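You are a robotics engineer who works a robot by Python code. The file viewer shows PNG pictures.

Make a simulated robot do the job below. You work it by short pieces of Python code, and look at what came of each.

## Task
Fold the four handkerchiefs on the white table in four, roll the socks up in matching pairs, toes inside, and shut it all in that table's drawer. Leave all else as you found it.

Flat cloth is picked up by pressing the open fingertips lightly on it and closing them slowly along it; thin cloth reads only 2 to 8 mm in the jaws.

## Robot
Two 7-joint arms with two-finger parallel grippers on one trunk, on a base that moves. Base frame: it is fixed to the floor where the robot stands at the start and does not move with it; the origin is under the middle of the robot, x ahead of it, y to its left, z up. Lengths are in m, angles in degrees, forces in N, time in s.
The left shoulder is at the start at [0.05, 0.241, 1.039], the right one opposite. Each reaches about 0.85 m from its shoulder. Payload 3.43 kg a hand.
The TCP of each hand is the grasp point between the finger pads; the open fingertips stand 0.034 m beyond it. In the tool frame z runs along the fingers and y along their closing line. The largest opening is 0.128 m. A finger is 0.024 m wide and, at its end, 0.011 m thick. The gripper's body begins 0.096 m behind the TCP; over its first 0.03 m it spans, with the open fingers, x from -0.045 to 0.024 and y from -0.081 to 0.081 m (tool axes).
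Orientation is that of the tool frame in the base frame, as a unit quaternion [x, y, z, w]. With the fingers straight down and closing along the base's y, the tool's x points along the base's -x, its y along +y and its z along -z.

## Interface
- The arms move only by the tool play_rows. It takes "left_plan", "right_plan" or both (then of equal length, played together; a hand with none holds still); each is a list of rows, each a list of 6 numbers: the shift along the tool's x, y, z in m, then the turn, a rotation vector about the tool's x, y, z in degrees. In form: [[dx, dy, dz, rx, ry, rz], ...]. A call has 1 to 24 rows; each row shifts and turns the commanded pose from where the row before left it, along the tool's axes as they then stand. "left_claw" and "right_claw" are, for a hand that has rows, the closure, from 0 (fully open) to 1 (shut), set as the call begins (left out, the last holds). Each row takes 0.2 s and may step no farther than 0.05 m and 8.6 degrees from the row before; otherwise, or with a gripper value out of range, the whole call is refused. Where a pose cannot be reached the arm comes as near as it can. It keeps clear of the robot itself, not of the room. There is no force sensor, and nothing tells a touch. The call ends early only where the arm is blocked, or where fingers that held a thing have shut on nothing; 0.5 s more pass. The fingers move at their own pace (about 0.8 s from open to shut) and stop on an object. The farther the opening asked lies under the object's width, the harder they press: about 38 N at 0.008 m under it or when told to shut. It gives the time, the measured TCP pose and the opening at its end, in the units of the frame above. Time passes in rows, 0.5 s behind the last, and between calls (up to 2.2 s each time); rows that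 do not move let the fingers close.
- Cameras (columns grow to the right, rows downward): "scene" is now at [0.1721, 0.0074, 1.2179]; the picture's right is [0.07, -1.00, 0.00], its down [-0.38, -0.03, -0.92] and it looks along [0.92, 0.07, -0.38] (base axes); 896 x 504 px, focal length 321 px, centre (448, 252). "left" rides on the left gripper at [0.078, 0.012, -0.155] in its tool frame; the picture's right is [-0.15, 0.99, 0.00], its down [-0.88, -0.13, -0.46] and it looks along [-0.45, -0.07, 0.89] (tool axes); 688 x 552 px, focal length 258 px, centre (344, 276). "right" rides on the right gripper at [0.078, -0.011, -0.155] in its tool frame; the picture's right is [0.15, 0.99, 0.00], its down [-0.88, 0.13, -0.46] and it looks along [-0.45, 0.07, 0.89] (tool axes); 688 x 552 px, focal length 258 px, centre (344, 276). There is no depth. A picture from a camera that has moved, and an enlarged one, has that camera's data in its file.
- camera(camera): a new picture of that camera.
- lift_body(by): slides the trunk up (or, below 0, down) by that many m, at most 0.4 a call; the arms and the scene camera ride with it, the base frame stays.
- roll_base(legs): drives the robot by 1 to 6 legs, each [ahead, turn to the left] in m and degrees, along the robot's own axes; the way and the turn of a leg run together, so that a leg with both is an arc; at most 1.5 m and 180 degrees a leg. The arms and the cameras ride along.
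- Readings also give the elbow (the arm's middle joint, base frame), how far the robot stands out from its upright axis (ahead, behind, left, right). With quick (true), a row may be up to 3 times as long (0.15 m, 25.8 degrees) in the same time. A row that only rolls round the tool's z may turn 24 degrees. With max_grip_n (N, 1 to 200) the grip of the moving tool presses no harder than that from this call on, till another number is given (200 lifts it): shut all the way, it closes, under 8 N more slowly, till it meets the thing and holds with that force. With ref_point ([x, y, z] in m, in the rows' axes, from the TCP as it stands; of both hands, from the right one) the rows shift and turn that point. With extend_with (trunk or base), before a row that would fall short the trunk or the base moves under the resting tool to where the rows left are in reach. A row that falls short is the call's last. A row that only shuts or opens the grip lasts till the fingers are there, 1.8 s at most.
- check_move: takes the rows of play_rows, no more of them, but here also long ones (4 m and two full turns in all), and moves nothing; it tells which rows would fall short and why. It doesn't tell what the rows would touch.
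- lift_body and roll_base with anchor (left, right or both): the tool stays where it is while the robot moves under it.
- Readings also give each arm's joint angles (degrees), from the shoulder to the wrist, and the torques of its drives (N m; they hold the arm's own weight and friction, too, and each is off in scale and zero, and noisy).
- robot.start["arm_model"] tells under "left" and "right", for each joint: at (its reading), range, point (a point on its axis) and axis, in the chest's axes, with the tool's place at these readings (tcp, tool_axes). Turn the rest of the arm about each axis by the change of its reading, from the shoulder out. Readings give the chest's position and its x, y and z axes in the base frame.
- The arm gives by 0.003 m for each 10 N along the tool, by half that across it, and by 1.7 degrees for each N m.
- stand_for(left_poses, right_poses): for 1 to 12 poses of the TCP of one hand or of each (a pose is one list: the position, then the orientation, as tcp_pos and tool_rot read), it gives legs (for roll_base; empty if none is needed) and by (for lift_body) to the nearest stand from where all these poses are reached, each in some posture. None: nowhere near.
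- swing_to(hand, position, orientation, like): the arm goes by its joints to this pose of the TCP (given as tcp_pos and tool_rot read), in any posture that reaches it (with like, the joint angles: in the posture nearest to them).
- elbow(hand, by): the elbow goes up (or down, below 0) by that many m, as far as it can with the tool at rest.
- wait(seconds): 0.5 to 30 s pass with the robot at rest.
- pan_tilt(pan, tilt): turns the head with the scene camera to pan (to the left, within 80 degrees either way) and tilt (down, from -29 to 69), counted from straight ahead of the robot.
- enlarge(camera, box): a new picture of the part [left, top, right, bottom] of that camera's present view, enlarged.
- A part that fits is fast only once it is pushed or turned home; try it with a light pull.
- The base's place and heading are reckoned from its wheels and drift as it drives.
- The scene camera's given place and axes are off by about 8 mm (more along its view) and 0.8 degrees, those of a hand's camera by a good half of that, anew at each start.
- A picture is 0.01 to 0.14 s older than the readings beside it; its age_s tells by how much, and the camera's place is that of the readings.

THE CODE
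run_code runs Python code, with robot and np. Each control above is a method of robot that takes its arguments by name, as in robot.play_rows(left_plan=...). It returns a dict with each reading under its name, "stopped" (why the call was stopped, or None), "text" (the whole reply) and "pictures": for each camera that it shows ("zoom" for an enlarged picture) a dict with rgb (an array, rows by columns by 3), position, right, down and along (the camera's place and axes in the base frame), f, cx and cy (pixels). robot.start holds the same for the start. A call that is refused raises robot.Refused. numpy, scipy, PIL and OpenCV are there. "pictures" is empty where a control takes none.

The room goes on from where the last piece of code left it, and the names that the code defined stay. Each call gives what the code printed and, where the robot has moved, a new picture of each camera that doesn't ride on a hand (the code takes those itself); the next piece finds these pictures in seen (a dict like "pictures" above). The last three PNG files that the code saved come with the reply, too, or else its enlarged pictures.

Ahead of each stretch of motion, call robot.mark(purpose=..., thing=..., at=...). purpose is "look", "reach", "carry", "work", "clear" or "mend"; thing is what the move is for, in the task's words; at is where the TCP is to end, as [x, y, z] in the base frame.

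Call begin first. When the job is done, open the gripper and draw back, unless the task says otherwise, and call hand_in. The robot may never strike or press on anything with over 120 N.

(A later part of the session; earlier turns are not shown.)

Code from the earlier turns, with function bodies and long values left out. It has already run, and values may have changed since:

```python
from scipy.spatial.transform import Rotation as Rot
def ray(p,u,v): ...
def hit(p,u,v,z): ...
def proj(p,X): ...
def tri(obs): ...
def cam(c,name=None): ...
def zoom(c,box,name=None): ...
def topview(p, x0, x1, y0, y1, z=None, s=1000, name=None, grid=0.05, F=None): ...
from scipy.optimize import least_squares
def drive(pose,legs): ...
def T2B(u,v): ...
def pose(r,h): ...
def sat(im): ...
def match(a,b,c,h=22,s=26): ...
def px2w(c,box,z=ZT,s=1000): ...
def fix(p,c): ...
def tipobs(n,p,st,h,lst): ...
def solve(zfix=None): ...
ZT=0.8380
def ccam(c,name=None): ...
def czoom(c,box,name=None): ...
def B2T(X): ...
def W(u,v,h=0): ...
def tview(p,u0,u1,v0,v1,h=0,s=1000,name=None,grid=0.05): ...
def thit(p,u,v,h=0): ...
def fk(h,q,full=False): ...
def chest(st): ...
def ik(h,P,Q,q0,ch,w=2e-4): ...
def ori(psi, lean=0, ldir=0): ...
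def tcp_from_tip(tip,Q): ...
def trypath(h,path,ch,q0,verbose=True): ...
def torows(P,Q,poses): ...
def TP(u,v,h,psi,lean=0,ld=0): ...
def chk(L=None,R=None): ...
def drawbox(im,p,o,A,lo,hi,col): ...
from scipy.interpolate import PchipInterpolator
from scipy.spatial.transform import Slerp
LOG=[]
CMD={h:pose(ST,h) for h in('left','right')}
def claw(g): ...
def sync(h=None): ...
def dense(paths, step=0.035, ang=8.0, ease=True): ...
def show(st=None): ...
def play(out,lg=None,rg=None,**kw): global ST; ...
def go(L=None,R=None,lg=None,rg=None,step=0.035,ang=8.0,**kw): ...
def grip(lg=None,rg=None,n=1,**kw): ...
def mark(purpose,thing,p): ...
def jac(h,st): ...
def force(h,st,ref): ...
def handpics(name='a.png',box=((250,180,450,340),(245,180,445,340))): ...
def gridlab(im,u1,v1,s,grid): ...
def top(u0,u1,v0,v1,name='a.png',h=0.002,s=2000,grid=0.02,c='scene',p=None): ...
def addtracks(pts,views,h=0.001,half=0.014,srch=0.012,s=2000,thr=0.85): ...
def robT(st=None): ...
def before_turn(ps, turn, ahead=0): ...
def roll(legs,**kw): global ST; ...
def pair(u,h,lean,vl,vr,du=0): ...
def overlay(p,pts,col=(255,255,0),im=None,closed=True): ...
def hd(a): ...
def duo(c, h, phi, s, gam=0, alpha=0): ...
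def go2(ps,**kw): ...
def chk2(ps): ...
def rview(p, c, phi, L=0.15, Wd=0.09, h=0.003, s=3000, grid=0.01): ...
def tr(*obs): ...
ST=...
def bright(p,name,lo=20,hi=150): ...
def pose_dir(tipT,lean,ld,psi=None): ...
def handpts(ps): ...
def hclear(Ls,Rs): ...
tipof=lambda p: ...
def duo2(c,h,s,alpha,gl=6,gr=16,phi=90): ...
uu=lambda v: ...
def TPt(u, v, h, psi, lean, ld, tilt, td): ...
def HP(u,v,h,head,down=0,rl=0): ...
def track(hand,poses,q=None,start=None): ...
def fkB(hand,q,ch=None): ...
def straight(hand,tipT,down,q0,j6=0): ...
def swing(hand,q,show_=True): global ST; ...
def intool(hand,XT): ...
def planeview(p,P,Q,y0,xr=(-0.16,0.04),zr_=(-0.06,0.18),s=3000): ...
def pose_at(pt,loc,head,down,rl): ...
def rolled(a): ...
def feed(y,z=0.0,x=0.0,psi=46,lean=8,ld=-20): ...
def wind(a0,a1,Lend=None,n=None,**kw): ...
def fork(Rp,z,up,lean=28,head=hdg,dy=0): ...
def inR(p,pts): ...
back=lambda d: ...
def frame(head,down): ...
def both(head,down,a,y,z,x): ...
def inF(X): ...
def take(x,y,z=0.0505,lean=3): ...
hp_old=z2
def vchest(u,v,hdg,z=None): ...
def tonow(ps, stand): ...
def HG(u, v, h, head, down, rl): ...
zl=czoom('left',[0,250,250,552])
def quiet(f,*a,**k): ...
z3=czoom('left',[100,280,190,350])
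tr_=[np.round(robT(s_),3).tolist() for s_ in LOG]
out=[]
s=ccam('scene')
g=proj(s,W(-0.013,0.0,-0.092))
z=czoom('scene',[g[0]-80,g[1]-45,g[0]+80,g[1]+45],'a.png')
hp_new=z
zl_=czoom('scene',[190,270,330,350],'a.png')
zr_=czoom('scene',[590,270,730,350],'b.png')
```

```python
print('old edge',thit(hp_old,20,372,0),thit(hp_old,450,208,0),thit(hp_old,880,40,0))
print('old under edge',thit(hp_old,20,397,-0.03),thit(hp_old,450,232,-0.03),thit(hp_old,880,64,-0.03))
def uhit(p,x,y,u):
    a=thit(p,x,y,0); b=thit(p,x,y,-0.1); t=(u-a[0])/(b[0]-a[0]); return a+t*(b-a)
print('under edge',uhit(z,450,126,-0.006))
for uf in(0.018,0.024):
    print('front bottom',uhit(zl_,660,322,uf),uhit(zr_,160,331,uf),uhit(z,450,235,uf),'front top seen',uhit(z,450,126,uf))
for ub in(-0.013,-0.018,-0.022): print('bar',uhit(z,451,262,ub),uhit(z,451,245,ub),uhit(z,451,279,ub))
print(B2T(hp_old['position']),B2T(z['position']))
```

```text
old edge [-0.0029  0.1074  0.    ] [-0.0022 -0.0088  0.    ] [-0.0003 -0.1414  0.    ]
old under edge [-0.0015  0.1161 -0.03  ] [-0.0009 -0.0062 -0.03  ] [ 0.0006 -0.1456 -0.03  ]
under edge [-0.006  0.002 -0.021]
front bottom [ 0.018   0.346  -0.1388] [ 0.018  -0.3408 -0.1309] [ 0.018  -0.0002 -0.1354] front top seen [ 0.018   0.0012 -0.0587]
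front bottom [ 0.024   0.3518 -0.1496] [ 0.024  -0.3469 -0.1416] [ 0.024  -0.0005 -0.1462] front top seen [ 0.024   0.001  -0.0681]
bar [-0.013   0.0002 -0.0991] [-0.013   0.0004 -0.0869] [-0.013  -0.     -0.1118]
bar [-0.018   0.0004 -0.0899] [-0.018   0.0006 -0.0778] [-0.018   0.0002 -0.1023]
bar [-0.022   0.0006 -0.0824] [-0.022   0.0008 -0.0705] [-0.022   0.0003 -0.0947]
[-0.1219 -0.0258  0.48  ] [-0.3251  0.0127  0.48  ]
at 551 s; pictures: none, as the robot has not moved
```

```python
HB=-0.091; HDG=58
def onbar(back=0.0,s_=0.0):
    return HG(-0.026-s_-back*np.cos(np.radians(HDG)),-0.045-back*np.sin(np.radians(HDG))-s_*0.009,HB,HDG,0,90)
path=[HG(-0.07,-0.01,0.16,55,0,140),HG(-0.085,-0.10,0.0,57,0,102),onbar(0.07)]
r=chk(R=path+[onbar(),onbar(0,0.12),onbar(0,0.22),onbar(0,0.24),onbar(0,0.25)])
o=dense({'right':[CMD['right']]+path+[onbar(),onbar(0,0.24)]},0.04,8)['right']
q=np.array(ST['right_joint angles'])
for ps in o:
    q,e=ik('right',*ps,q,chest(ST)); pts=np.array([B2T(x) for x in handpts(ps)])
    over=pts[pts[:,0]>-0.02]
    print(np.round(tipof(ps),3),np.round(q).astype(int),round(e,4),'maxu',pts[:,0].max().round(3),'minh over table',over[:,2].min().round(3) if len(over) else None)
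print(hclear([CMD['left']]*3,path))
```

```text
right hand would fall short: row 8 (row 8: the arm would meet the robot's body; short by 0.007 m and 0.0 degrees; no clear posture reaches the last pose from here; it does with the base -0.1 m ahead and 0.0 to the left; it does with the tool turned by [-9.0, 5.0, 11.0] degrees about the base axes; with extend_with the robot looks for a place from which the rows are in reach)
[0.029 0.134 0.27 ] [ 78  33 -96 118 -29 -33 144] 0.0 maxu 0.029 minh over table 0.195
[0.022 0.129 0.268] [ 80  34 -98 120 -31 -34 141] 0.0 maxu 0.022 minh over table 0.198
[0.015 0.124 0.265] [  81   36 -100  121  -32  -35  137] 0.0 maxu 0.015 minh over table 0.2
[0.008 0.118 0.262] [  82   37 -102  123  -33  -36  134] 0.0 maxu 0.008 minh over table 0.203
[0.002 0.112 0.258] [  82   38 -103  124  -35  -37  131] 0.0 maxu 0.002 minh over table 0.204
[-0.004  0.106  0.253] [  83   39 -105  126  -37  -37  127] 0.0 maxu -0.004 minh over table 0.206
[-0.01   0.099  0.247] [  83   40 -107  127  -39  -38  124] 0.0 maxu -0.01 minh over table 0.247
[-0.016  0.092  0.24 ] [  84   41 -109  128  -42  -38  121] 0.0 maxu -0.016 minh over table 0.24
[-0.021  0.085  0.233] [  84   43 -111  129  -44  -39  118] 0.0 maxu -0.021 minh over table None
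[-0.026  0.077  0.225] [  84   44 -113  129  -47  -39  114] 0.0 maxu -0.026 minh over table None
[-0.031  0.069  0.217] [  84   45 -115  130  -50  -39  111] 0.0 maxu -0.031 minh over table None
[-0.035  0.061  0.208] [  83   47 -117  130  -54  -39  108] 0.0 maxu -0.035 minh over table None
[-0.039  0.052  0.199] [  83   48 -118  130  -57  -40  105] 0.0 maxu -0.039 minh over table None
[-0.042  0.044  0.189] [  83   49 -120  130  -60  -40  102] 0.0 maxu -0.042 minh over table None
[-0.046  0.035  0.179] [  82   51 -122  130  -64  -40  100] 0.0 maxu -0.046 minh over table None
[-0.048  0.026  0.169] [  82   52 -124  130  -68  -40   97] 0.0 maxu -0.048 minh over table None
[-0.051  0.016  0.158] [  81   53 -125  129  -72  -41   95] 0.0 maxu -0.051 minh over table None
[-0.053  0.005  0.145] [  80   55 -127  127  -78  -41   94] 0.0 maxu -0.053 minh over table None
[-0.056 -0.009  0.128] [  79   56 -129  125  -84  -42   94] 0.0 maxu -0.056 minh over table None
[-0.059 -0.024  0.107] [  78   56 -132  122  -91  -44   94] 0.0 maxu -0.059 minh over table None
[-0.061 -0.039  0.085] [  76   56 -134  118  -97  -47   94] 0.0 maxu -0.061 minh over table None
[-0.063 -0.052  0.061] [  73   56 -135  113 -101  -50   93] 0.0 maxu -0.063 minh over table None
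[-0.065 -0.063  0.037] [  71   54 -136  109 -104  -53   91] 0.0 maxu -0.065 minh over table None
[-0.066 -0.07   0.013] [  68   52 -136  104 -106  -56   88] 0.0 maxu -0.066 minh over table None
[-0.066 -0.072 -0.01 ] [  64   50 -135   98 -107  -59   85] 0.0 maxu -0.066 minh over table None
[-0.062 -0.073 -0.041] [  60   46 -135   90 -108  -62   85] 0.0 maxu -0.062 minh over table None
[-0.056 -0.074 -0.071] [  56   41 -134   82 -109  -65   85] 0.0 maxu -0.056 minh over table None
[-0.048 -0.075 -0.089] [  54   38 -134   75 -109  -67   85] 0.0 maxu -0.048 minh over table None
[-0.038 -0.069 -0.091] [  54   37 -133   73 -109  -66   85] 0.0 maxu -0.038 minh over table None
[-0.021 -0.04  -0.091] [  54   33 -131   71 -107  -64   85] 0.0 maxu -0.021 minh over table None
[-0.009 -0.017 -0.091] [  54   30 -130   69 -105  -62   85] 0.0 maxu -0.009 minh over table -0.121
[-0.009 -0.016 -0.091] [  54   30 -130   70 -105  -62   84] 0.0 maxu -0.009 minh over table -0.121
[-0.015 -0.016 -0.091] [  54   30 -130   71 -105  -62   83] 0.0 maxu -0.015 minh over table -0.121
[-0.025 -0.015 -0.091] [  53   31 -130   73 -105  -62   81] 0.0 maxu -0.025 minh over table None
[-0.041 -0.015 -0.091] [  52   32 -130   75 -105  -62   79] 0.0 maxu -0.041 minh over table None
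[-0.061 -0.015 -0.091] [  51   34 -130   78 -105  -62   76] 0.0 maxu -0.061 minh over table None
[-0.087 -0.014 -0.091] [  50   35 -131   82 -104  -63   72] 0.0 maxu -0.087 minh over table None
[-0.118 -0.015 -0.091] [  48   37 -131   86 -105  -64   67] 0.0 maxu -0.118 minh over table None
[-0.155 -0.015 -0.091] [  45   38 -132   89 -105  -66   62] 0.0 maxu -0.155 minh over table None
[-0.199 -0.016 -0.091] [  41   40 -132   92 -106  -67   57] 0.0 maxu -0.199 minh over table None
[-0.248 -0.018 -0.091] [  36   40 -134   94 -108  -70   51] 0.0 maxu -0.248 minh over table None
[0.113, 0.122, 0.131, 0.14, 0.149, 0.158, 0.168, 0.177, 0.187, 0.197, 0.207, 0.217, 0.227, 0.238, 0.249, 0.26, 0.271, 0.283, 0.299, 0.316, 0.334, 0.353, 0.371, 0.389, 0.405, 0.419, 0.43, 0.442, 0.453, 0.465, 0.477]
at 551 s; pictures: scene
```

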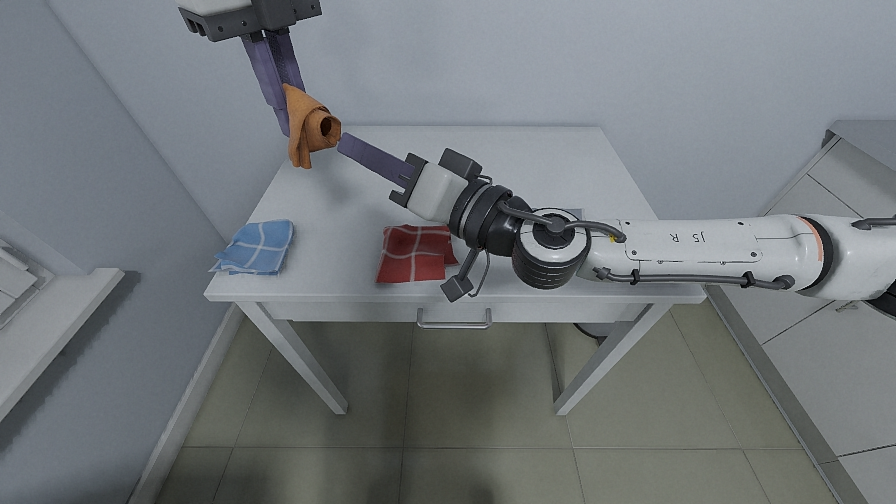

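```python
mark('reach','drawer',onbar())
go(R=path,rg=0.048,step=0.045,ang=8.3)
show()
pr=ccam('right'); zr=czoom('right',[200,130,480,355]); bright(zr,'a.png',5,200)
s=ccam('scene'); z=czoom('scene',[400,280,560,380],'b.png')
```

```text
left tip [0.0958 0.2239 0.2534] gap 0.0104 err mm [0.4 0.1 0.1] q [117, 23, -108, 59, -68, 97, 87] tq [14.6, -1.26, 4.5, -2.58]
right tip [-0.0456 -0.0742 -0.0908] gap 0.0476 err mm [-0.5  1.2  0. ] q [48, 41, -123, 74, -118, -62, 87] tq [10.71, 3.14, 3.23, 1.54]
t 555.2 stopped None chest z 1.1872
at 555 s; pictures: scene, a.png, b.png
```

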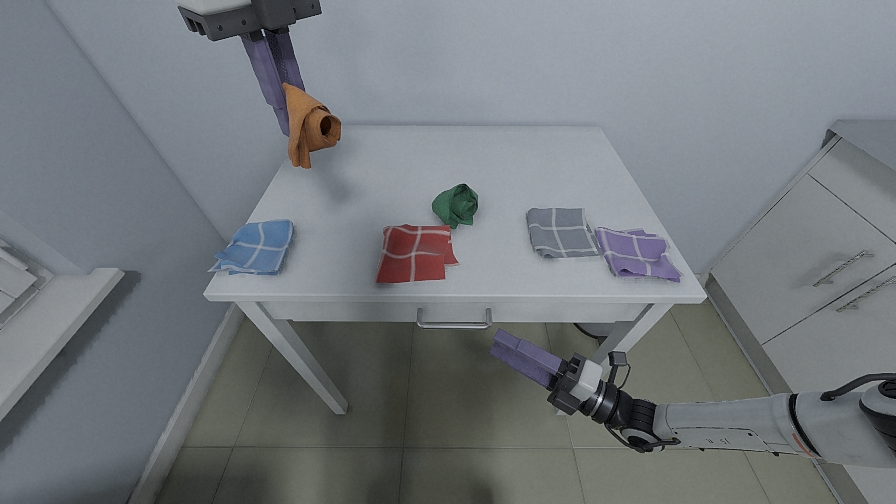

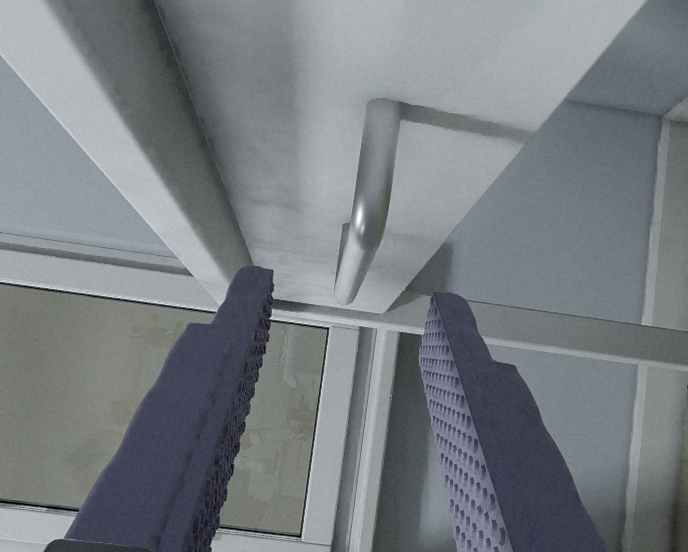

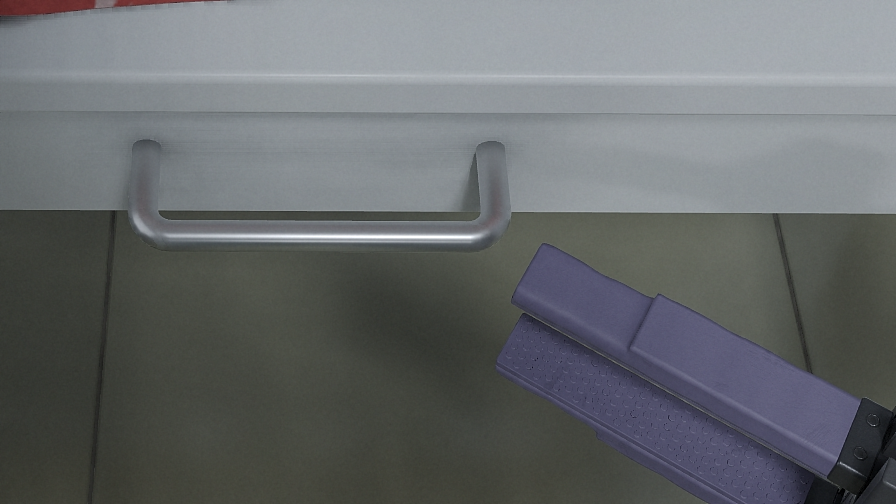

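```python
X1=tr((z,490,150),(zr,384,104))
X2=tr((z,489,230),(zr,366,236))
X3=tr((z,152,228),(zr,344,294))
print(thit(z,545,243,-0.091+0.024+0.011),thit(z,512,302,-0.091+0.024),thit(z,497,368,-0.091-0.024))
```

```text
[ 0.0255 -0.0699 -0.095 ] [[0.9, -2.5], [1.2, 3.2]]
[-0.0152 -0.0655 -0.0935] [[-1.1, 5.6], [-2.3, -6.3]]
[-0.0133  0.0664 -0.0948] [[-0.2, 1.5], [-0.4, -1.0]]
[-0.0382 -0.0811 -0.056 ] [-0.0561 -0.0687 -0.067 ] [-0.0598 -0.0679 -0.115 ]
at 555 s; pictures: none, as the robot has not moved
```

```python
HB=-0.0935
def onbar(back=0.0,s_=0.0):
    return HG(-0.024-s_-back*np.cos(np.radians(HDG)),-0.045-back*np.sin(np.radians(HDG))-s_*0.008,HB,HDG,0,90)
mark('reach','drawer',onbar())
go(R=[onbar()],step=0.02,rg=0.036)
grip(rg=0.0,n=1,max_grip_n=200)
show()
mark('work','drawer',onbar(0,0.24))
go(R=[onbar(0,0.03)],step=0.007)
show()
zr=czoom('right',[200,130,480,355]); bright(zr,'a.png',5,200)
z=czoom('scene',[400,280,560,380],'b.png')
```

```text
left tip [0.0958 0.224  0.2532] gap 0.0104 err mm [ 0.5  0.2 -0.1] q [117, 23, -108, 59, -68, 97, 87] tq [14.83, -0.76, 4.37, -2.5]
right tip [-0.0052 -0.0162 -0.0935] gap 0.0118 err mm [ 0.9 -0.   0.1] q [49, 32, -120, 68, -115, -57, 88] tq [11.79, 2.13, 3.6, 1.49]
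t 557.3 stopped None chest z 1.1872
left tip [0.0965 0.224  0.2527] gap 0.0104 err mm [ 1.2  0.2 -0.6] q [117, 23, -108, 59, -68, 97, 87] tq [14.91, -1.33, 4.66, -2.58]
right tip [-0.0307 -0.0162 -0.0935] gap 0.0118 err mm [5.3 0.5 0.1] q [47, 35, -119, 73, -114, -56, 83] tq [7.67, 1.32, 1.96, 3.54]
t 558.7 stopped None chest z 1.1872
at 559 s; pictures: scene, a.png, b.png
```

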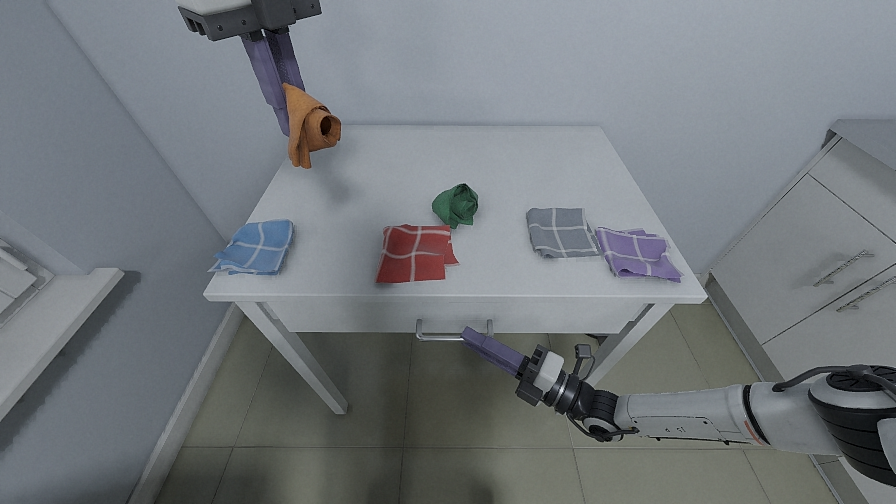

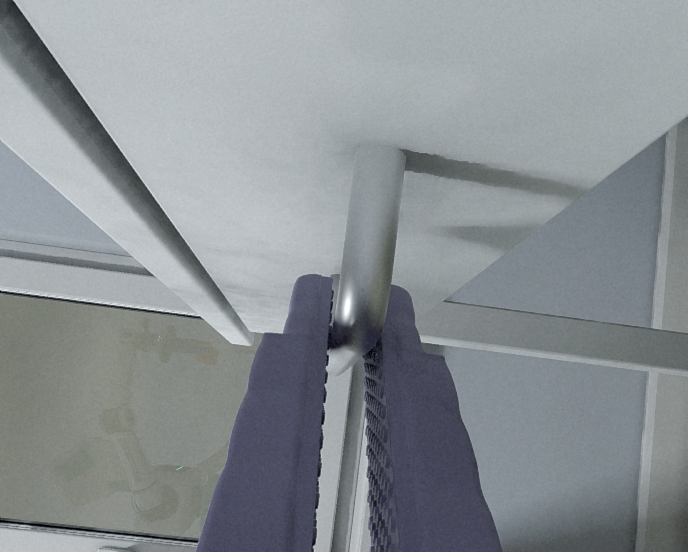

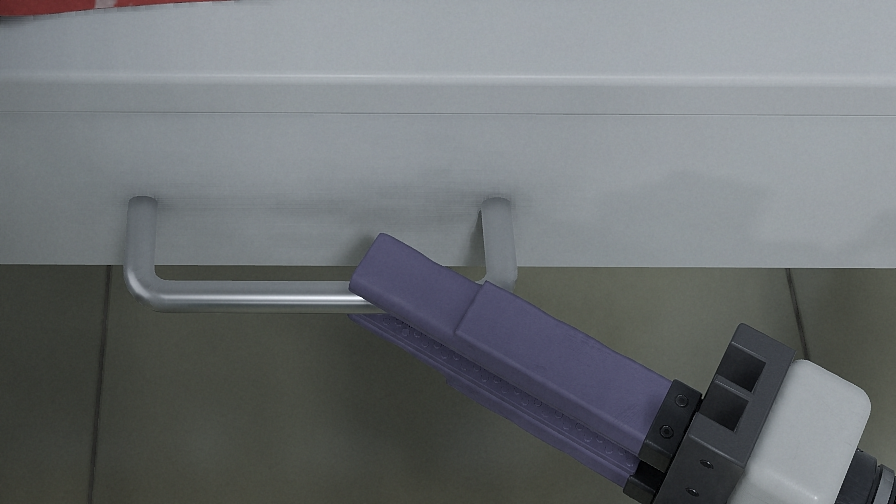

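```python
go(R=[onbar(0,0.06),onbar(0,0.21),onbar(0,0.241)],step=[0.015,0.024,0.014])
show()
s=ccam('scene')
```

```text
left tip [0.0962 0.2241 0.2528] gap 0.0104 err mm [ 0.9  0.3 -0.5] q [117, 23, -108, 59, -68, 97, 87] tq [14.76, -0.76, 4.47, -2.24]
right tip [-0.2406 -0.0169 -0.0933] gap 0.0118 err mm [6.1 1.8 0.2] q [29, 44, -123, 94, -114, -64, 54] tq [1.12, 3.43, -2.08, 4.31]
t 561.3 stopped None chest z 1.1879
at 561 s; pictures: scene
```

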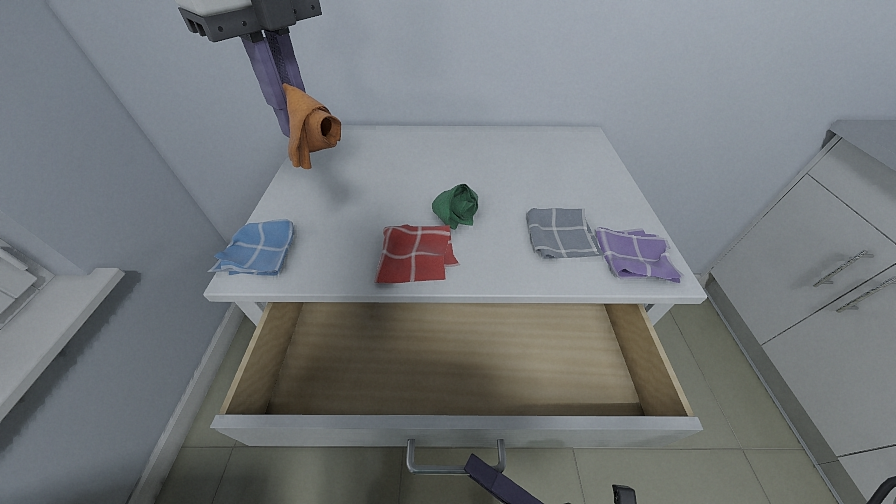

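```python
zl_=czoom('scene',[195,290,355,460],'a.png'); zr_=czoom('scene',[570,290,730,460],'b.png')
print(zl_['rgb'].shape)
```

```text
(504, 896, 3)
at 561 s; pictures: a.png, b.png
```

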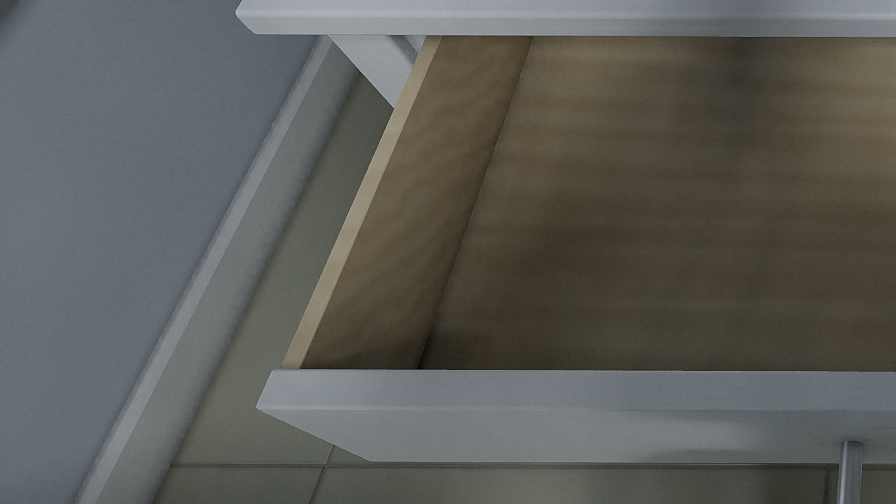

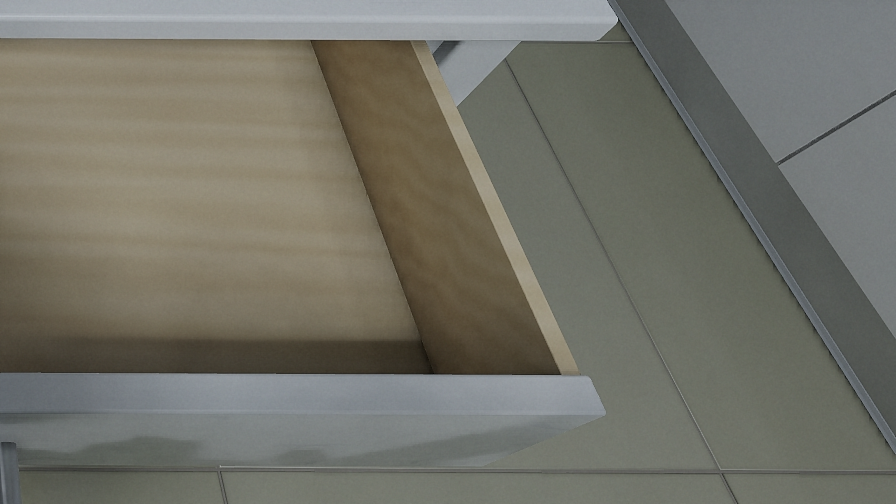

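```python
uf=-0.2125
print('top front',uhit(zl_,258,408,uf),uhit(zr_,605,414,uf))
print('bot front',uhit(zl_,371,461,uf),uhit(zr_,487,466,uf))
for ht in(-0.025,-0.035,-0.045):
    a=thit(zl_,258,408,ht);b=thit(zr_,605,414,ht); print(ht,'front top',a,b,round(a[1]-b[1],4),'inner',thit(zl_,273,370,ht),thit(zr_,590,377,ht))
for hb in(-0.135,-0.145,-0.155):
    a=thit(zl_,371,461,hb);b=thit(zr_,487,466,hb); print(hb,'front bot',a,b,round(a[1]-b[1],4))
for ht in(-0.04,-0.05):
    a=thit(zl_,302,368,ht);b=thit(zr_,562,374,ht); print(ht,'wall top',a,b,round(a[1]-b[1],4),thit(zl_,443,37,ht),thit(zr_,412,42,ht))
for hf in(-0.12,-0.13,-0.14):
    a=thit(zl_,419,369,hf);b=thit(zr_,433,373,hf); print(hf,'floor',a,b,round(a[1]-b[1],4),thit(zl_,533,37,hf),thit(zr_,311,41,hf))
```

```text
top front [-0.2125  0.3495 -0.0299] [-0.2125 -0.3375 -0.0098]
bot front [-0.2125  0.3515 -0.1522] [-0.2125 -0.3424 -0.127 ]
-0.025 front top [-0.2136  0.3462 -0.025 ] [-0.209  -0.3484 -0.025 ] 0.6946 inner [-0.1969  0.3472 -0.025 ] [-0.1929 -0.3494 -0.025 ]
-0.035 front top [-0.2114  0.3528 -0.035 ] [-0.2068 -0.3555 -0.035 ] 0.7084 inner [-0.1944  0.3538 -0.035 ] [-0.1903 -0.3566 -0.035 ]
-0.045 front top [-0.2092  0.3594 -0.045 ] [-0.2045 -0.3627 -0.045 ] 0.7221 inner [-0.1919  0.3604 -0.045 ] [-0.1877 -0.3637 -0.045 ]
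-0.135 front bot [-0.2155  0.3423 -0.135 ] [-0.211 -0.347 -0.135] 0.6894
-0.145 front bot [-0.2138  0.3477 -0.145 ] [-0.2092 -0.3529 -0.145 ] 0.7006
-0.155 front bot [-0.212   0.3531 -0.155 ] [-0.2074 -0.3587 -0.155 ] 0.7118
-0.04 wall top [-0.1921  0.343  -0.04  ] [-0.1877 -0.3467 -0.04  ] 0.6898 [ 0.0025  0.3439 -0.04  ] [ 0.007  -0.3455 -0.04  ]
-0.05 wall top [-0.1896  0.3494 -0.05  ] [-0.1851 -0.3536 -0.05  ] 0.703 [ 0.0088  0.3503 -0.05  ] [ 0.0134 -0.3524 -0.05  ]
-0.12 floor [-0.1717  0.3259 -0.12  ] [-0.167  -0.3272 -0.12  ] 0.6531 [ 0.0535  0.3288 -0.12  ] [ 0.0579 -0.3263 -0.12  ]
-0.13 floor [-0.1691  0.3312 -0.13  ] [-0.1644 -0.3329 -0.13  ] 0.664 [ 0.0598  0.3341 -0.13  ] [ 0.0642 -0.332  -0.13  ]
-0.14 floor [-0.1666  0.3364 -0.14  ] [-0.1618 -0.3385 -0.14  ] 0.6749 [ 0.0661  0.3394 -0.14  ] [ 0.0706 -0.3376 -0.14  ]
at 561 s; pictures: none, as the robot has not moved
```

```python
a=top(-0.02,0.28,-0.47,-0.11,'a.png',h=0.005,s=2400)
b=top(-0.02,0.28,-0.08,0.2,'b.png',h=0.005,s=2400)
c_=top(-0.02,0.24,0.27,0.52,'c.png',h=0.005,s=2400)
```

```text
at 561 s; pictures: a.png, b.png, c.png
```

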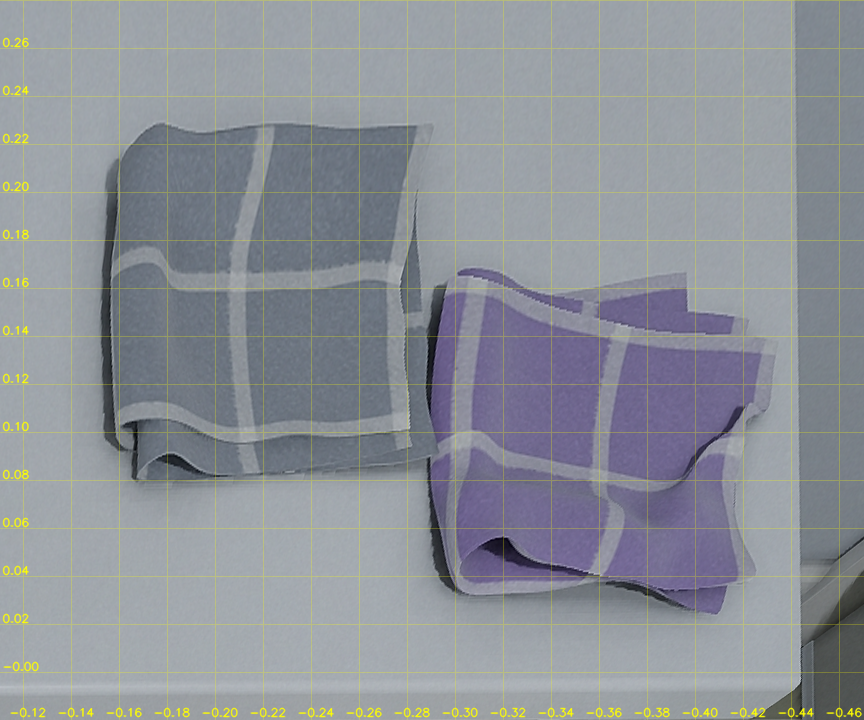

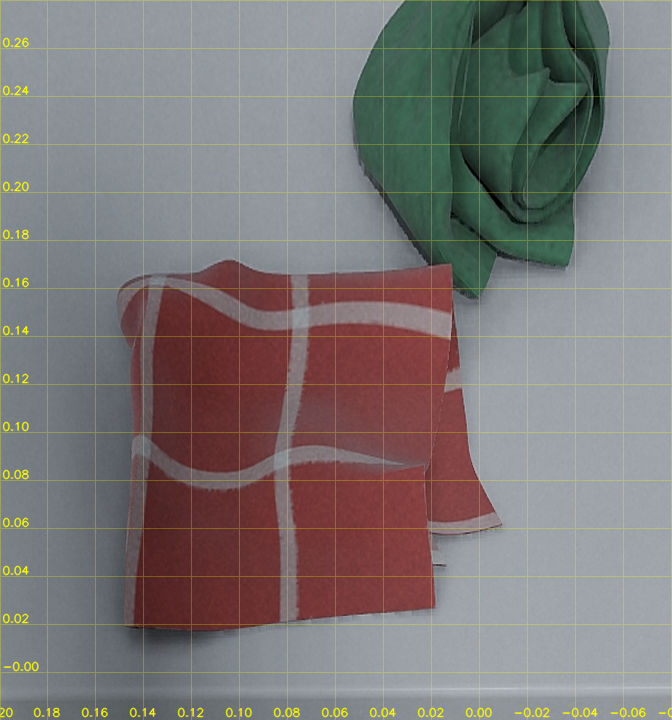

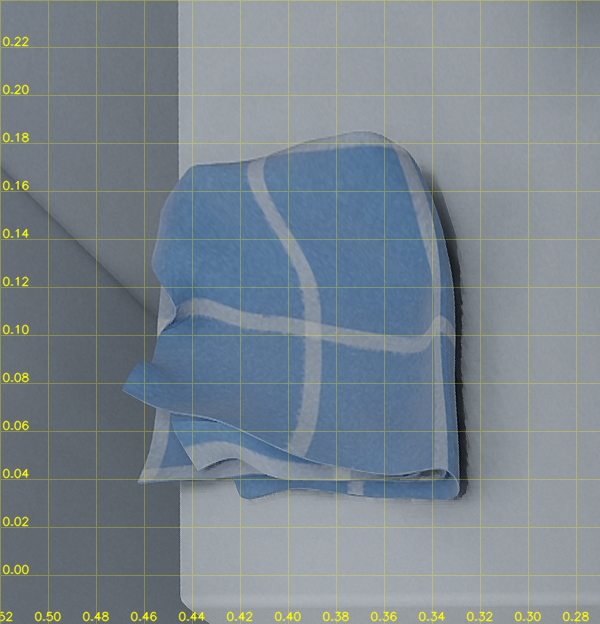

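```python
Pn,Qn=pose(ST,'right'); tn=B2T(Pn); print(tn)
Rp=[HG(-0.268,-0.125,HB+0.003,HDG,0,90),HG(-0.255,-0.16,0.0,HDG,8,90)]
def tipd(u,v,h,head,down): return HP(u,v,h,head,down,90)
Rp2=[tipd(-0.12,-0.17,0.075,62,42),TP(0.06,-0.172,0.085,-8,14,30),TP(0.15,-0.172,0.06,0,10,0)]
r=chk(R=Rp+Rp2+[TP(0.155,-0.172,0.005,0,10,0)])
o=dense({'right':[CMD['right']]+Rp+Rp2},0.045,8.3)['right']
q=np.array(ST['right_joint angles'])
for ps in o:
    q,e=ik('right',*ps,q,chest(ST)); pts=np.array([B2T(x) for x in handpts(ps)])
    over=pts[pts[:,0]>-0.23]
    print(np.round(tipof(ps),3),np.round(q).astype(int),round(e,4),'maxu',pts[:,0].max().round(3),'minh over drawer',over[:,2].min().round(3) if len(over) else None)
Lp=[TP(-0.04,0.225,0.16,25,2,0),TP(-0.10,0.235,0.0,0,0,0)]
r=chk(L=Lp+[TP(-0.11,0.24,-0.1,0),TP(-0.11,0.305,-0.135,0)])
print(track('left',Lp),track('left',Lp+[TP(-0.11,0.305,-0.135,0)]))
```

```text
[-0.2588 -0.0456 -0.0933]
right hand would fall short: row 4, 5, 6 (row 4: joint 2, 5 at its end (1 is at the shoulder); short by 0.107 m and 26.0 degrees; another posture of the arm reaches the last pose; with extend_with the robot looks for a place from which the rows are in reach)
[-0.25  -0.066 -0.093] [  31   49 -126   93 -119  -69   59] 0.0 maxu -0.25 minh over drawer None
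[-0.25  -0.098 -0.09 ] [  32   53 -128   92 -122  -71   63] 0.0 maxu -0.25 minh over drawer None
[-0.247 -0.116 -0.061] [  37   62 -130  102 -123  -65   62] 0.0 maxu -0.247 minh over drawer None
[-0.24  -0.128 -0.016] [  44   74 -131  115 -127  -55   65] 0.0 maxu -0.24 minh over drawer None
[-0.229 -0.138  0.011] [  50   86 -128  125 -132  -41   72] 0.0 maxu -0.224 minh over drawer 0.011
[-0.207 -0.147  0.034] [  53   95 -117  133 -142  -24   89] 0.0 maxu -0.194 minh over drawer 0.034
[-0.178 -0.157  0.054] [  34   99  -85  137 -163  -13  121] 0.0 maxu -0.157 minh over drawer 0.054
[-0.147 -0.165  0.069] [ -12  107  -31  138 -163   -9  135] 0.0 maxu -0.116 minh over drawer 0.069
[-0.117 -0.17   0.075] [ -26  120  -11  135 -158   -8  143] 0.0 maxu -0.076 minh over drawer 0.075
[-0.089 -0.173  0.078] [ -31  132   -3  131 -155   -9  147] 0.0 maxu -0.041 minh over drawer 0.078
[-0.059 -0.174  0.081] [ -33  145    1  126 -153  -11  152] 0.0 maxu -0.005 minh over drawer 0.081
[-0.029 -0.173  0.083] [ -36  146    5  122 -163  -10  160] 0.0203 maxu 0.03 minh over drawer 0.083
[ 0.003 -0.172  0.085] [ -39  146    7  118 -163   -8  156] 0.0466 maxu 0.066 minh over drawer 0.085
[ 0.037 -0.171  0.085] [ -43  146   10  114 -163   -6  152] 0.0724 maxu 0.103 minh over drawer 0.085
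[ 0.072 -0.172  0.084] [ -47  146   13  110 -163   -4  147] 0.0948 maxu 0.14 minh over drawer 0.084
[ 0.11  -0.172  0.075] [ -52  146   17  104 -163   -3  141] 0.1112 maxu 0.18 minh over drawer 0.075
[ 0.15  -0.172  0.06 ] [ -59  146   21   97 -163   -2  135] 0.1278 maxu 0.221 minh over drawer 0.06
every row is in reach
(array([ 100.,   51., -118.,  119.,  -94.,   69.,   68.]), np.float64(0.0)) (array([  86.,   54., -127.,  108., -108.,   53.,   61.]), np.float64(0.0))
at 561 s; pictures: scene
```

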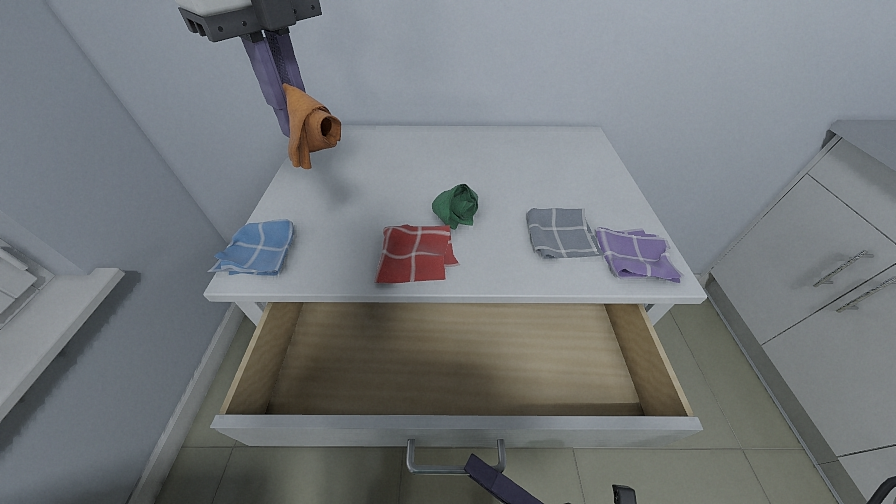

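```python
Rp=[HG(-0.266,-0.12,HB+0.003,HDG,0,90),HG(-0.245,-0.15,0.03,HDG-4,0,90)]
q1,e=track('right',Rp); print(q1,e)
tg=TP(0.15,-0.172,0.075,0,10,0)
q2,e=ik('right',*tg,[95,22,-85,55,-85,92,75],chest(ST)); print(np.round(q2),e)
for t_ in np.linspace(0,1,11):
    q=q1+(q2-q1)*t_; P,Q,pts=fkB('right',q); hp=np.array([B2T(x) for x in handpts((P,Q))])
    print(round(t_,1),np.round(tipof((P,Q)),3),'minh',hp[:,2].min().round(3),'elbow',np.round(B2T(pts[3]),2))
r=chk(R=Rp)
```

```text
[  43.   75. -129.  119. -125.  -60.   62.] 0.0
[ 90.  26. -92.  64. -95.  81.  39.] 1.618180264541509e-07
0.0 [-0.227 -0.123  0.029] minh -0.052 elbow [-0.38 -0.52  0.27]
0.1 [-0.189 -0.109 -0.03 ] minh -0.093 elbow [-0.35 -0.51  0.26]
0.2 [-0.139 -0.106 -0.078] minh -0.119 elbow [-0.33 -0.5   0.25]
0.3 [-0.081 -0.113 -0.112] minh -0.128 elbow [-0.3  -0.48  0.25]
0.4 [-0.019 -0.125 -0.128] minh -0.128 elbow [-0.27 -0.47  0.25]
0.5 [ 0.04  -0.141 -0.125] minh -0.125 elbow [-0.24 -0.45  0.26]
0.6 [ 0.091 -0.156 -0.106] minh -0.106 elbow [-0.22 -0.43  0.27]
0.7 [ 0.129 -0.168 -0.074] minh -0.074 elbow [-0.19 -0.41  0.28]
0.8 [ 0.152 -0.175 -0.031] minh -0.031 elbow [-0.17 -0.39  0.3 ]
0.9 [ 0.159 -0.176  0.02 ] minh 0.02 elbow [-0.16 -0.37  0.33]
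1.0 [ 0.15  -0.172  0.075] minh 0.075 elbow [-0.15 -0.34  0.35]
every row is in reach
at 561 s; pictures: scene
```

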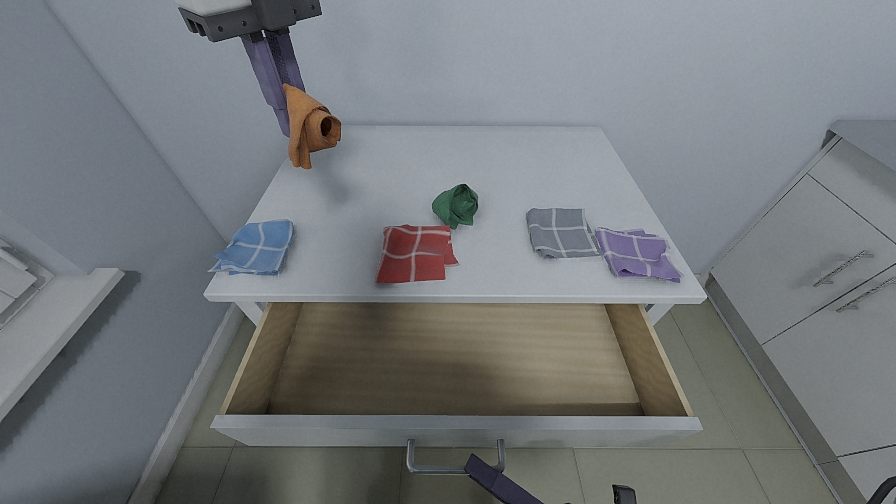

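```python
def shaped(hand,qa,qb,tips,n,wr=None):
    # wrist joints go linearly from qa to qb, the tip follows the curve through `tips`
    ts=np.linspace(0,1,n+1)[1:]; T=PchipInterpolator(np.linspace(0,1,len(tips)),np.array(tips)); out=[];qs=[]; x=np.array(qa[:4],float)
    for t_ in ts:
        ql=qa+(qb-qa)*t_; w=qa[4:]+(qb[4:]-qa[4:])*(wr(t_) if wr else t_); tgt=W(*T(t_))
        def res(x):
            P,Q,_=fkB(hand,np.r_[x,w]); return np.r_[P+Q.apply([0,0,.034])-tgt,2e-5*(x-ql[:4])*[1,1,3,1]]
        x=least_squares(res,x).x; q=np.r_[x,w]; qs.append(q); out.append(fkB(hand,q)[:2])
    return out,np.array(qs)
R0=[HG(-0.266,-0.12,HB+0.003,HDG,0,90),HG(-0.255,-0.145,-0.02,HDG-2,0,90)]
q1,e=track('right',R0); print(q1)
q1,_=ik('right',*R0[-1],q1,chest(ST))
ps,qs=shaped('right',q1,q2,[tipof(R0[-1]),(-0.13,-0.135,0.07),(0.0,-0.15,0.10),(0.10,-0.165,0.10),tipof(tg)],16)
for p_,q in zip(ps,qs):
    hp=np.array([B2T(x) for x in handpts(p_)]); over=hp[hp[:,0]>-0.23]; ov2=hp[hp[:,0]>-0.02]
    print(np.round(tipof(p_),3),np.round(q).astype(int),over[:,2].min().round(3) if len(over) else None,ov2[:,2].min().round(3) if len(ov2) else None)
r=chk(R=R0+ps)
print(np.round(np.array(torows(*R0[-1],ps)),3))
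```

```text
[  39.   66. -129.  108. -124.  -65.   62.]
[-0.212 -0.122  0.009] [  43   74 -127  117 -122  -56   61] -0.008 None
[-0.186 -0.126  0.034] [  48   80 -124  124 -121  -47   59] 0.033 None
[-0.159 -0.131  0.055] [  54   85 -121  129 -119  -38   58] 0.001 None
[-0.13  -0.135  0.07 ] [  60   87 -119  131 -117  -29   56] 0.028 None
[-0.099 -0.139  0.081] [  66   88 -116  131 -115  -20   55] 0.025 None
[-0.065 -0.143  0.091] [  73   86 -113  130 -113  -11   53] 0.044 None
[-0.031 -0.146  0.097] [  78   83 -111  128 -112   -1   52] 0.063 None
[ 0.   -0.15  0.1 ] [  83   79 -109  125 -110    8   50] 0.081 0.1
[ 0.028 -0.154  0.1  ] [  86   74 -106  121 -108   17   49] 0.098 0.1
[ 0.056 -0.158  0.1  ] [  89   69 -104  117 -106   26   47] 0.1 0.1
[ 0.08  -0.162  0.1  ] [  91   63 -102  111 -104   35   46] 0.1 0.1
[ 0.1   -0.165  0.1  ] [  92   57 -100  106 -103   44   44] 0.1 0.1
[ 0.116 -0.167  0.098] [  93   50  -98   99 -101   53   43] 0.098 0.098
[ 0.13  -0.169  0.092] [ 93  43 -96  90 -99  62  41] 0.092 0.092
[ 0.142 -0.171  0.084] [ 92  35 -94  79 -97  71  40] 0.084 0.084
[ 0.15  -0.172  0.075] [ 90  26 -92  64 -95  81  39] 0.075 0.075
every row is in reach
[[ 0.022 -0.031  0.01  -3.244  2.007 -1.946]
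 [ 0.024 -0.027  0.01  -2.916  1.019 -3.757]
 [ 0.026 -0.021  0.011 -2.791  0.258 -5.229]
 [ 0.028 -0.013  0.012 -2.96  -0.378 -6.107]
 [ 0.03  -0.007  0.014 -3.154 -0.81  -6.617]
 [ 0.033 -0.003  0.015 -3.46  -1.09  -6.694]
 [ 0.032  0.002  0.016 -4.036 -1.543 -6.13 ]
 [ 0.027  0.006  0.015 -4.638 -2.215 -5.155]
 [ 0.024  0.008  0.014 -5.067 -2.768 -4.311]
 [ 0.023  0.008  0.014 -5.345 -3.107 -3.625]
 [ 0.021  0.007  0.012 -5.459 -3.539 -2.824]
 [ 0.018  0.005  0.01  -5.36  -4.061 -2.013]
 [ 0.015  0.004  0.009 -5.273 -4.764 -1.009]
 [ 0.012  0.003  0.011 -5.201 -5.609  0.46 ]
 [ 0.011  0.002  0.012 -4.888 -6.522  2.382]
 [ 0.01   0.     0.011 -4.28  -7.632  5.191]]
at 561 s; pictures: scene
```

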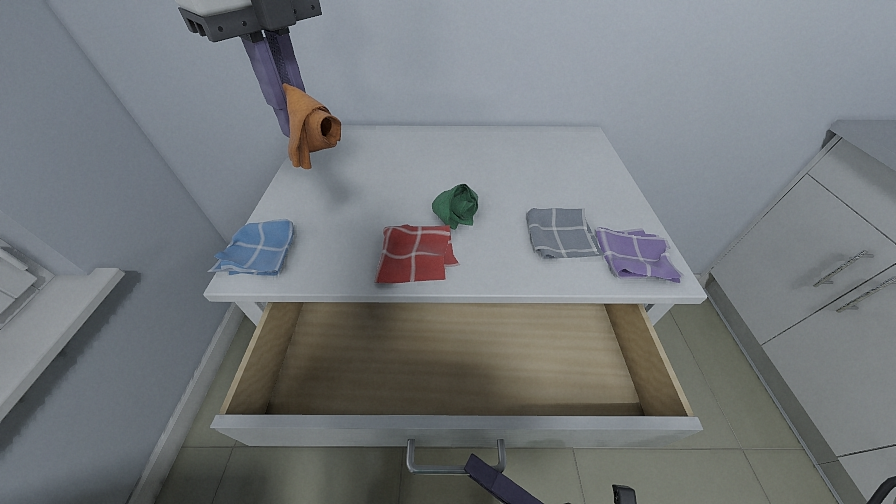

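```python
R0=[HG(-0.263,-0.12,HB+0.005,HDG,0,90),HG(-0.255,-0.145,0.0,HDG-2,0,90)]
q1,e=track('right',R0); q1,_=ik('right',*R0[-1],q1,chest(ST))
ps,qs=shaped('right',q1,q2,[tipof(R0[-1]),(-0.13,-0.135,0.085),(0.0,-0.15,0.105),(0.10,-0.165,0.10),tipof(tg)],16)
r=chk(R=R0+ps); assert 'every row' in r['text']
mark('clear','drawer',R0[-1])
CMD['right']=onbar(0,0.236)
sync('right'); grip(rg=0.044,n=1)
oR=dense({'right':[CMD['right']]+R0},0.035,8)['right']+dense({'right':[R0[-1]]+ps},0.05,8.5)['right']
print(len(oR))
Lp=[TP(-0.03,0.225,0.165,25,2,0),TP(-0.09,0.235,0.01,0,0,0)]
def resample(path,n):
    # ease-in/out sampling of a pose path into n rows
    d=np.r_[0,np.cumsum([max(np.linalg.norm(b[0]-a[0]),0.004*np.degrees((a[1].inv()*b[1]).magnitude()),1e-4) for a,b in zip(path[:-1],path[1:])])]
    t=np.linspace(0,1,n+1)[1:]; ts=d[-1]*(0.5*t+0.5*t*t*(3-2*t))
    Ps=PchipInterpolator(d,np.array([x[0] for x in path]))(ts); Qs=Slerp(d,Rot.concatenate([x[1] for x in path]))(np.clip(ts,0,d[-1]))
    return [(Ps[i],Qs[i]) for i in range(n)]
oL=resample([CMD['left']]+Lp,len(oR))
mark('carry','orange sock roll',Lp[-1])
play({'left':oL,'right':oR})
show()
pl=ccam('left','a.png'); pr=ccam('right','b.png')
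```

```text
every row is in reach
19
left tip [-0.0902  0.2349  0.0096] gap 0.0095 err mm [ 0.1 -0.2 -0.4] q [101, 50, -118, 117, -92, 70, 66] tq [10.83, -0.84, 5.53, 0.15]
right tip [ 0.1448 -0.1697  0.074 ] gap 0.0437 err mm [-5.2  1.8 -1. ] q [105, 22, -122, 65, -71, 66, 37] tq [17.38, -0.31, 4.34, -2.28]
t 566.8 stopped None chest z 1.1869
at 567 s; pictures: scene, a.png, b.png
```

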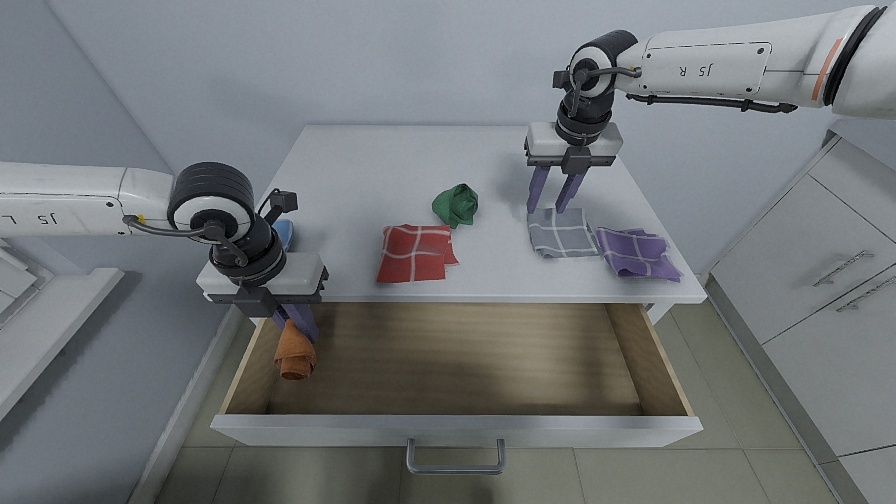

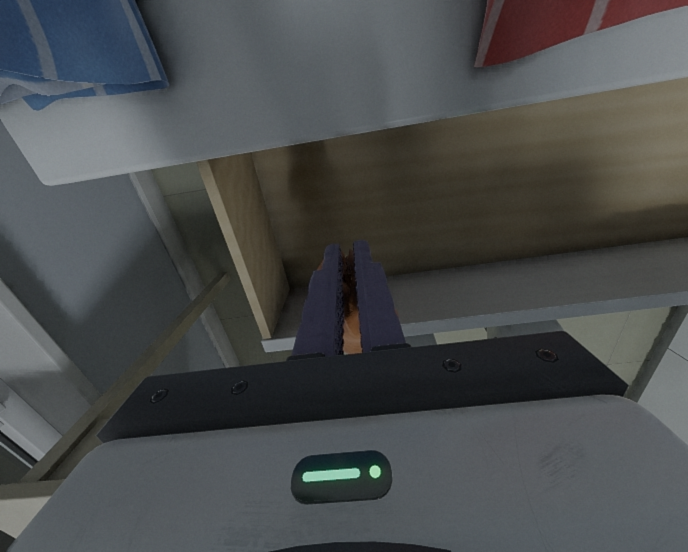

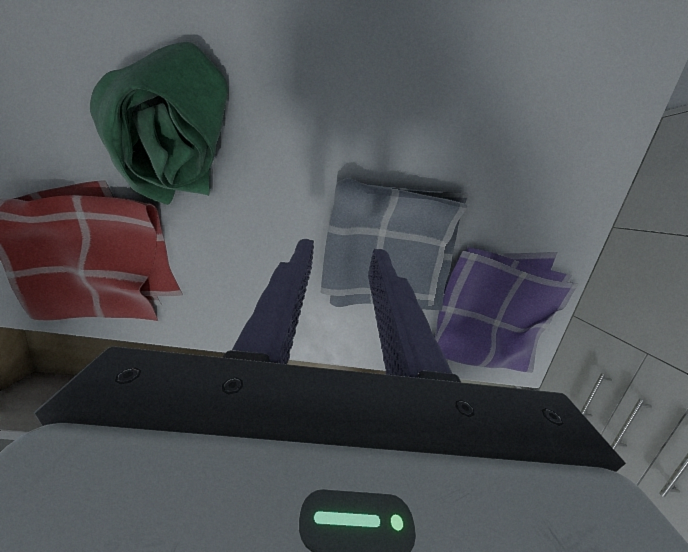

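```python
zl2=czoom('left',[180,140,420,370]); bright(zl2,'a.png',5,150)
zs=czoom('scene',[200,290,380,430],'b.png')
zr2=czoom('right',[70,20,260,220]); bright(zr2,'c.png',3,120)
```

```text
at 567 s; pictures: a.png, b.png, c.png
```

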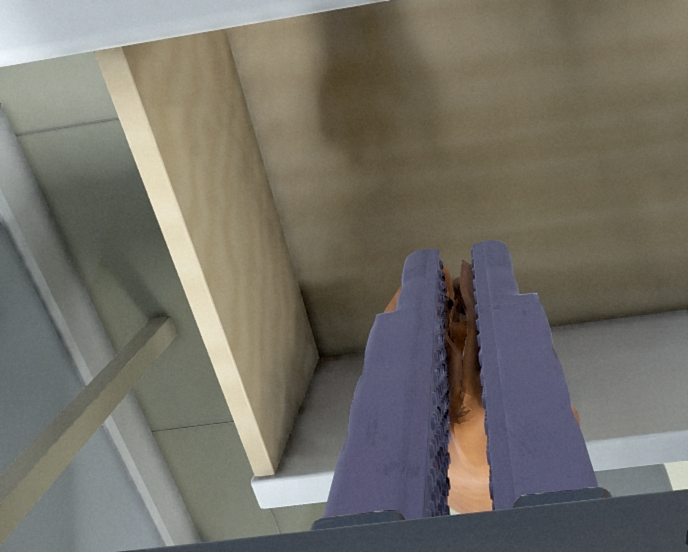

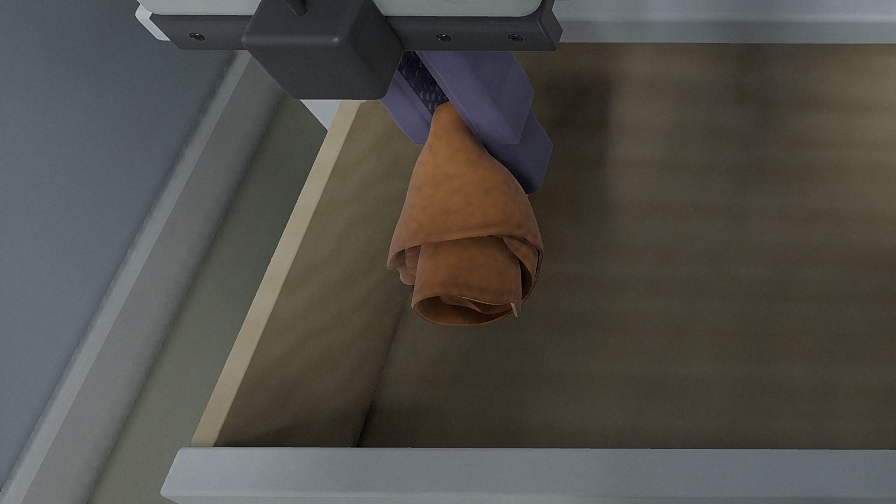

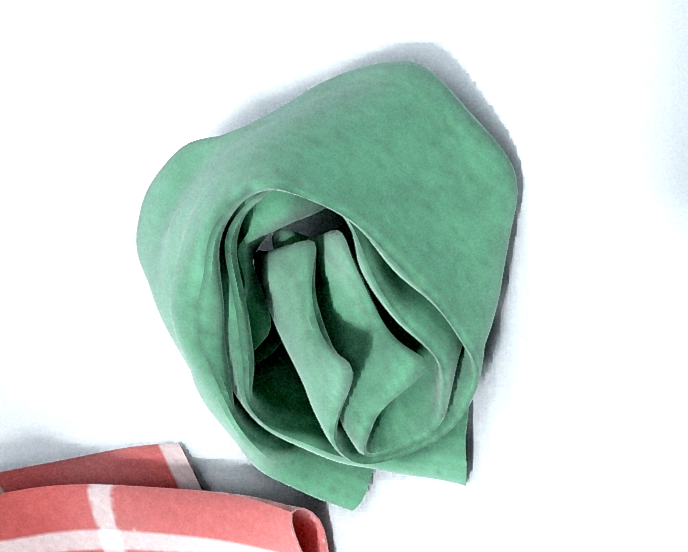

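```python
a=tr((zl2,252,480),(zs,180,448))
b=tr((zl2,262,507),(zs,161,493))
c1=tr((zl2,275,474),(zs,215,446))
def vhit(p,x,y,v):
    a=thit(p,x,y,0); b=thit(p,x,y,-0.1); t=(v-a[1])/(b[1]-a[1]); return a+t*(b-a)
for hf in(-0.135,-0.14,-0.145,-0.15):
    print(hf,'hand',thit(zl2,319,357,hf),thit(zl2,225,33,hf),thit(zl2,680,313,hf),'scene',thit(zs,357,445,hf),thit(zs,402,310,hf))
print('walltop',thit(zl2,275,474,c1[2]),thit(zl2,123,48,c1[2]))
print('wood leg foot',thit(zl2,165,322,-ZT))
print('edge',thit(zl2,10,62,0),thit(zl2,370,2,0))
```

```text
[-0.1959  0.3503 -0.0293] [[0.0, -0.0], [-0.0, -0.0]]
[-0.2125  0.3497 -0.0286] [[0.6, -0.3], [-0.9, -0.0]]
[-0.1947  0.3383 -0.0307] [[1.4, -0.8], [-2.1, -0.0]]
-0.135 hand [-0.1918  0.3373 -0.135 ] [-0.0069  0.339  -0.135 ] [-0.1923  0.1155 -0.135 ] scene [-0.1669  0.3347 -0.135 ] [-0.1012  0.3364 -0.135 ]
-0.14 hand [-0.1946  0.3389 -0.14  ] [-0.0069  0.3407 -0.14  ] [-0.195   0.1139 -0.14  ] scene [-0.1656  0.3374 -0.14  ] [-0.0994  0.3391 -0.14  ]
-0.145 hand [-0.1973  0.3406 -0.145 ] [-0.0068  0.3423 -0.145 ] [-0.1977  0.1122 -0.145 ] scene [-0.1644  0.34   -0.145 ] [-0.0976  0.3417 -0.145 ]
-0.15 hand [-0.2     0.3422 -0.15  ] [-0.0068  0.344  -0.15  ] [-0.2005  0.1105 -0.15  ] scene [-0.1631  0.3426 -0.15  ] [-0.0958  0.3443 -0.15  ]
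walltop [-0.1951  0.3391 -0.0307] [-0.0074  0.3397 -0.0307]
wood leg foot [-0.4604  0.8386 -0.838 ]
edge [-0.0066  0.3593  0.    ] [-0.0063  0.2506  0.    ]
at 567 s; pictures: none, as the robot has not moved
```

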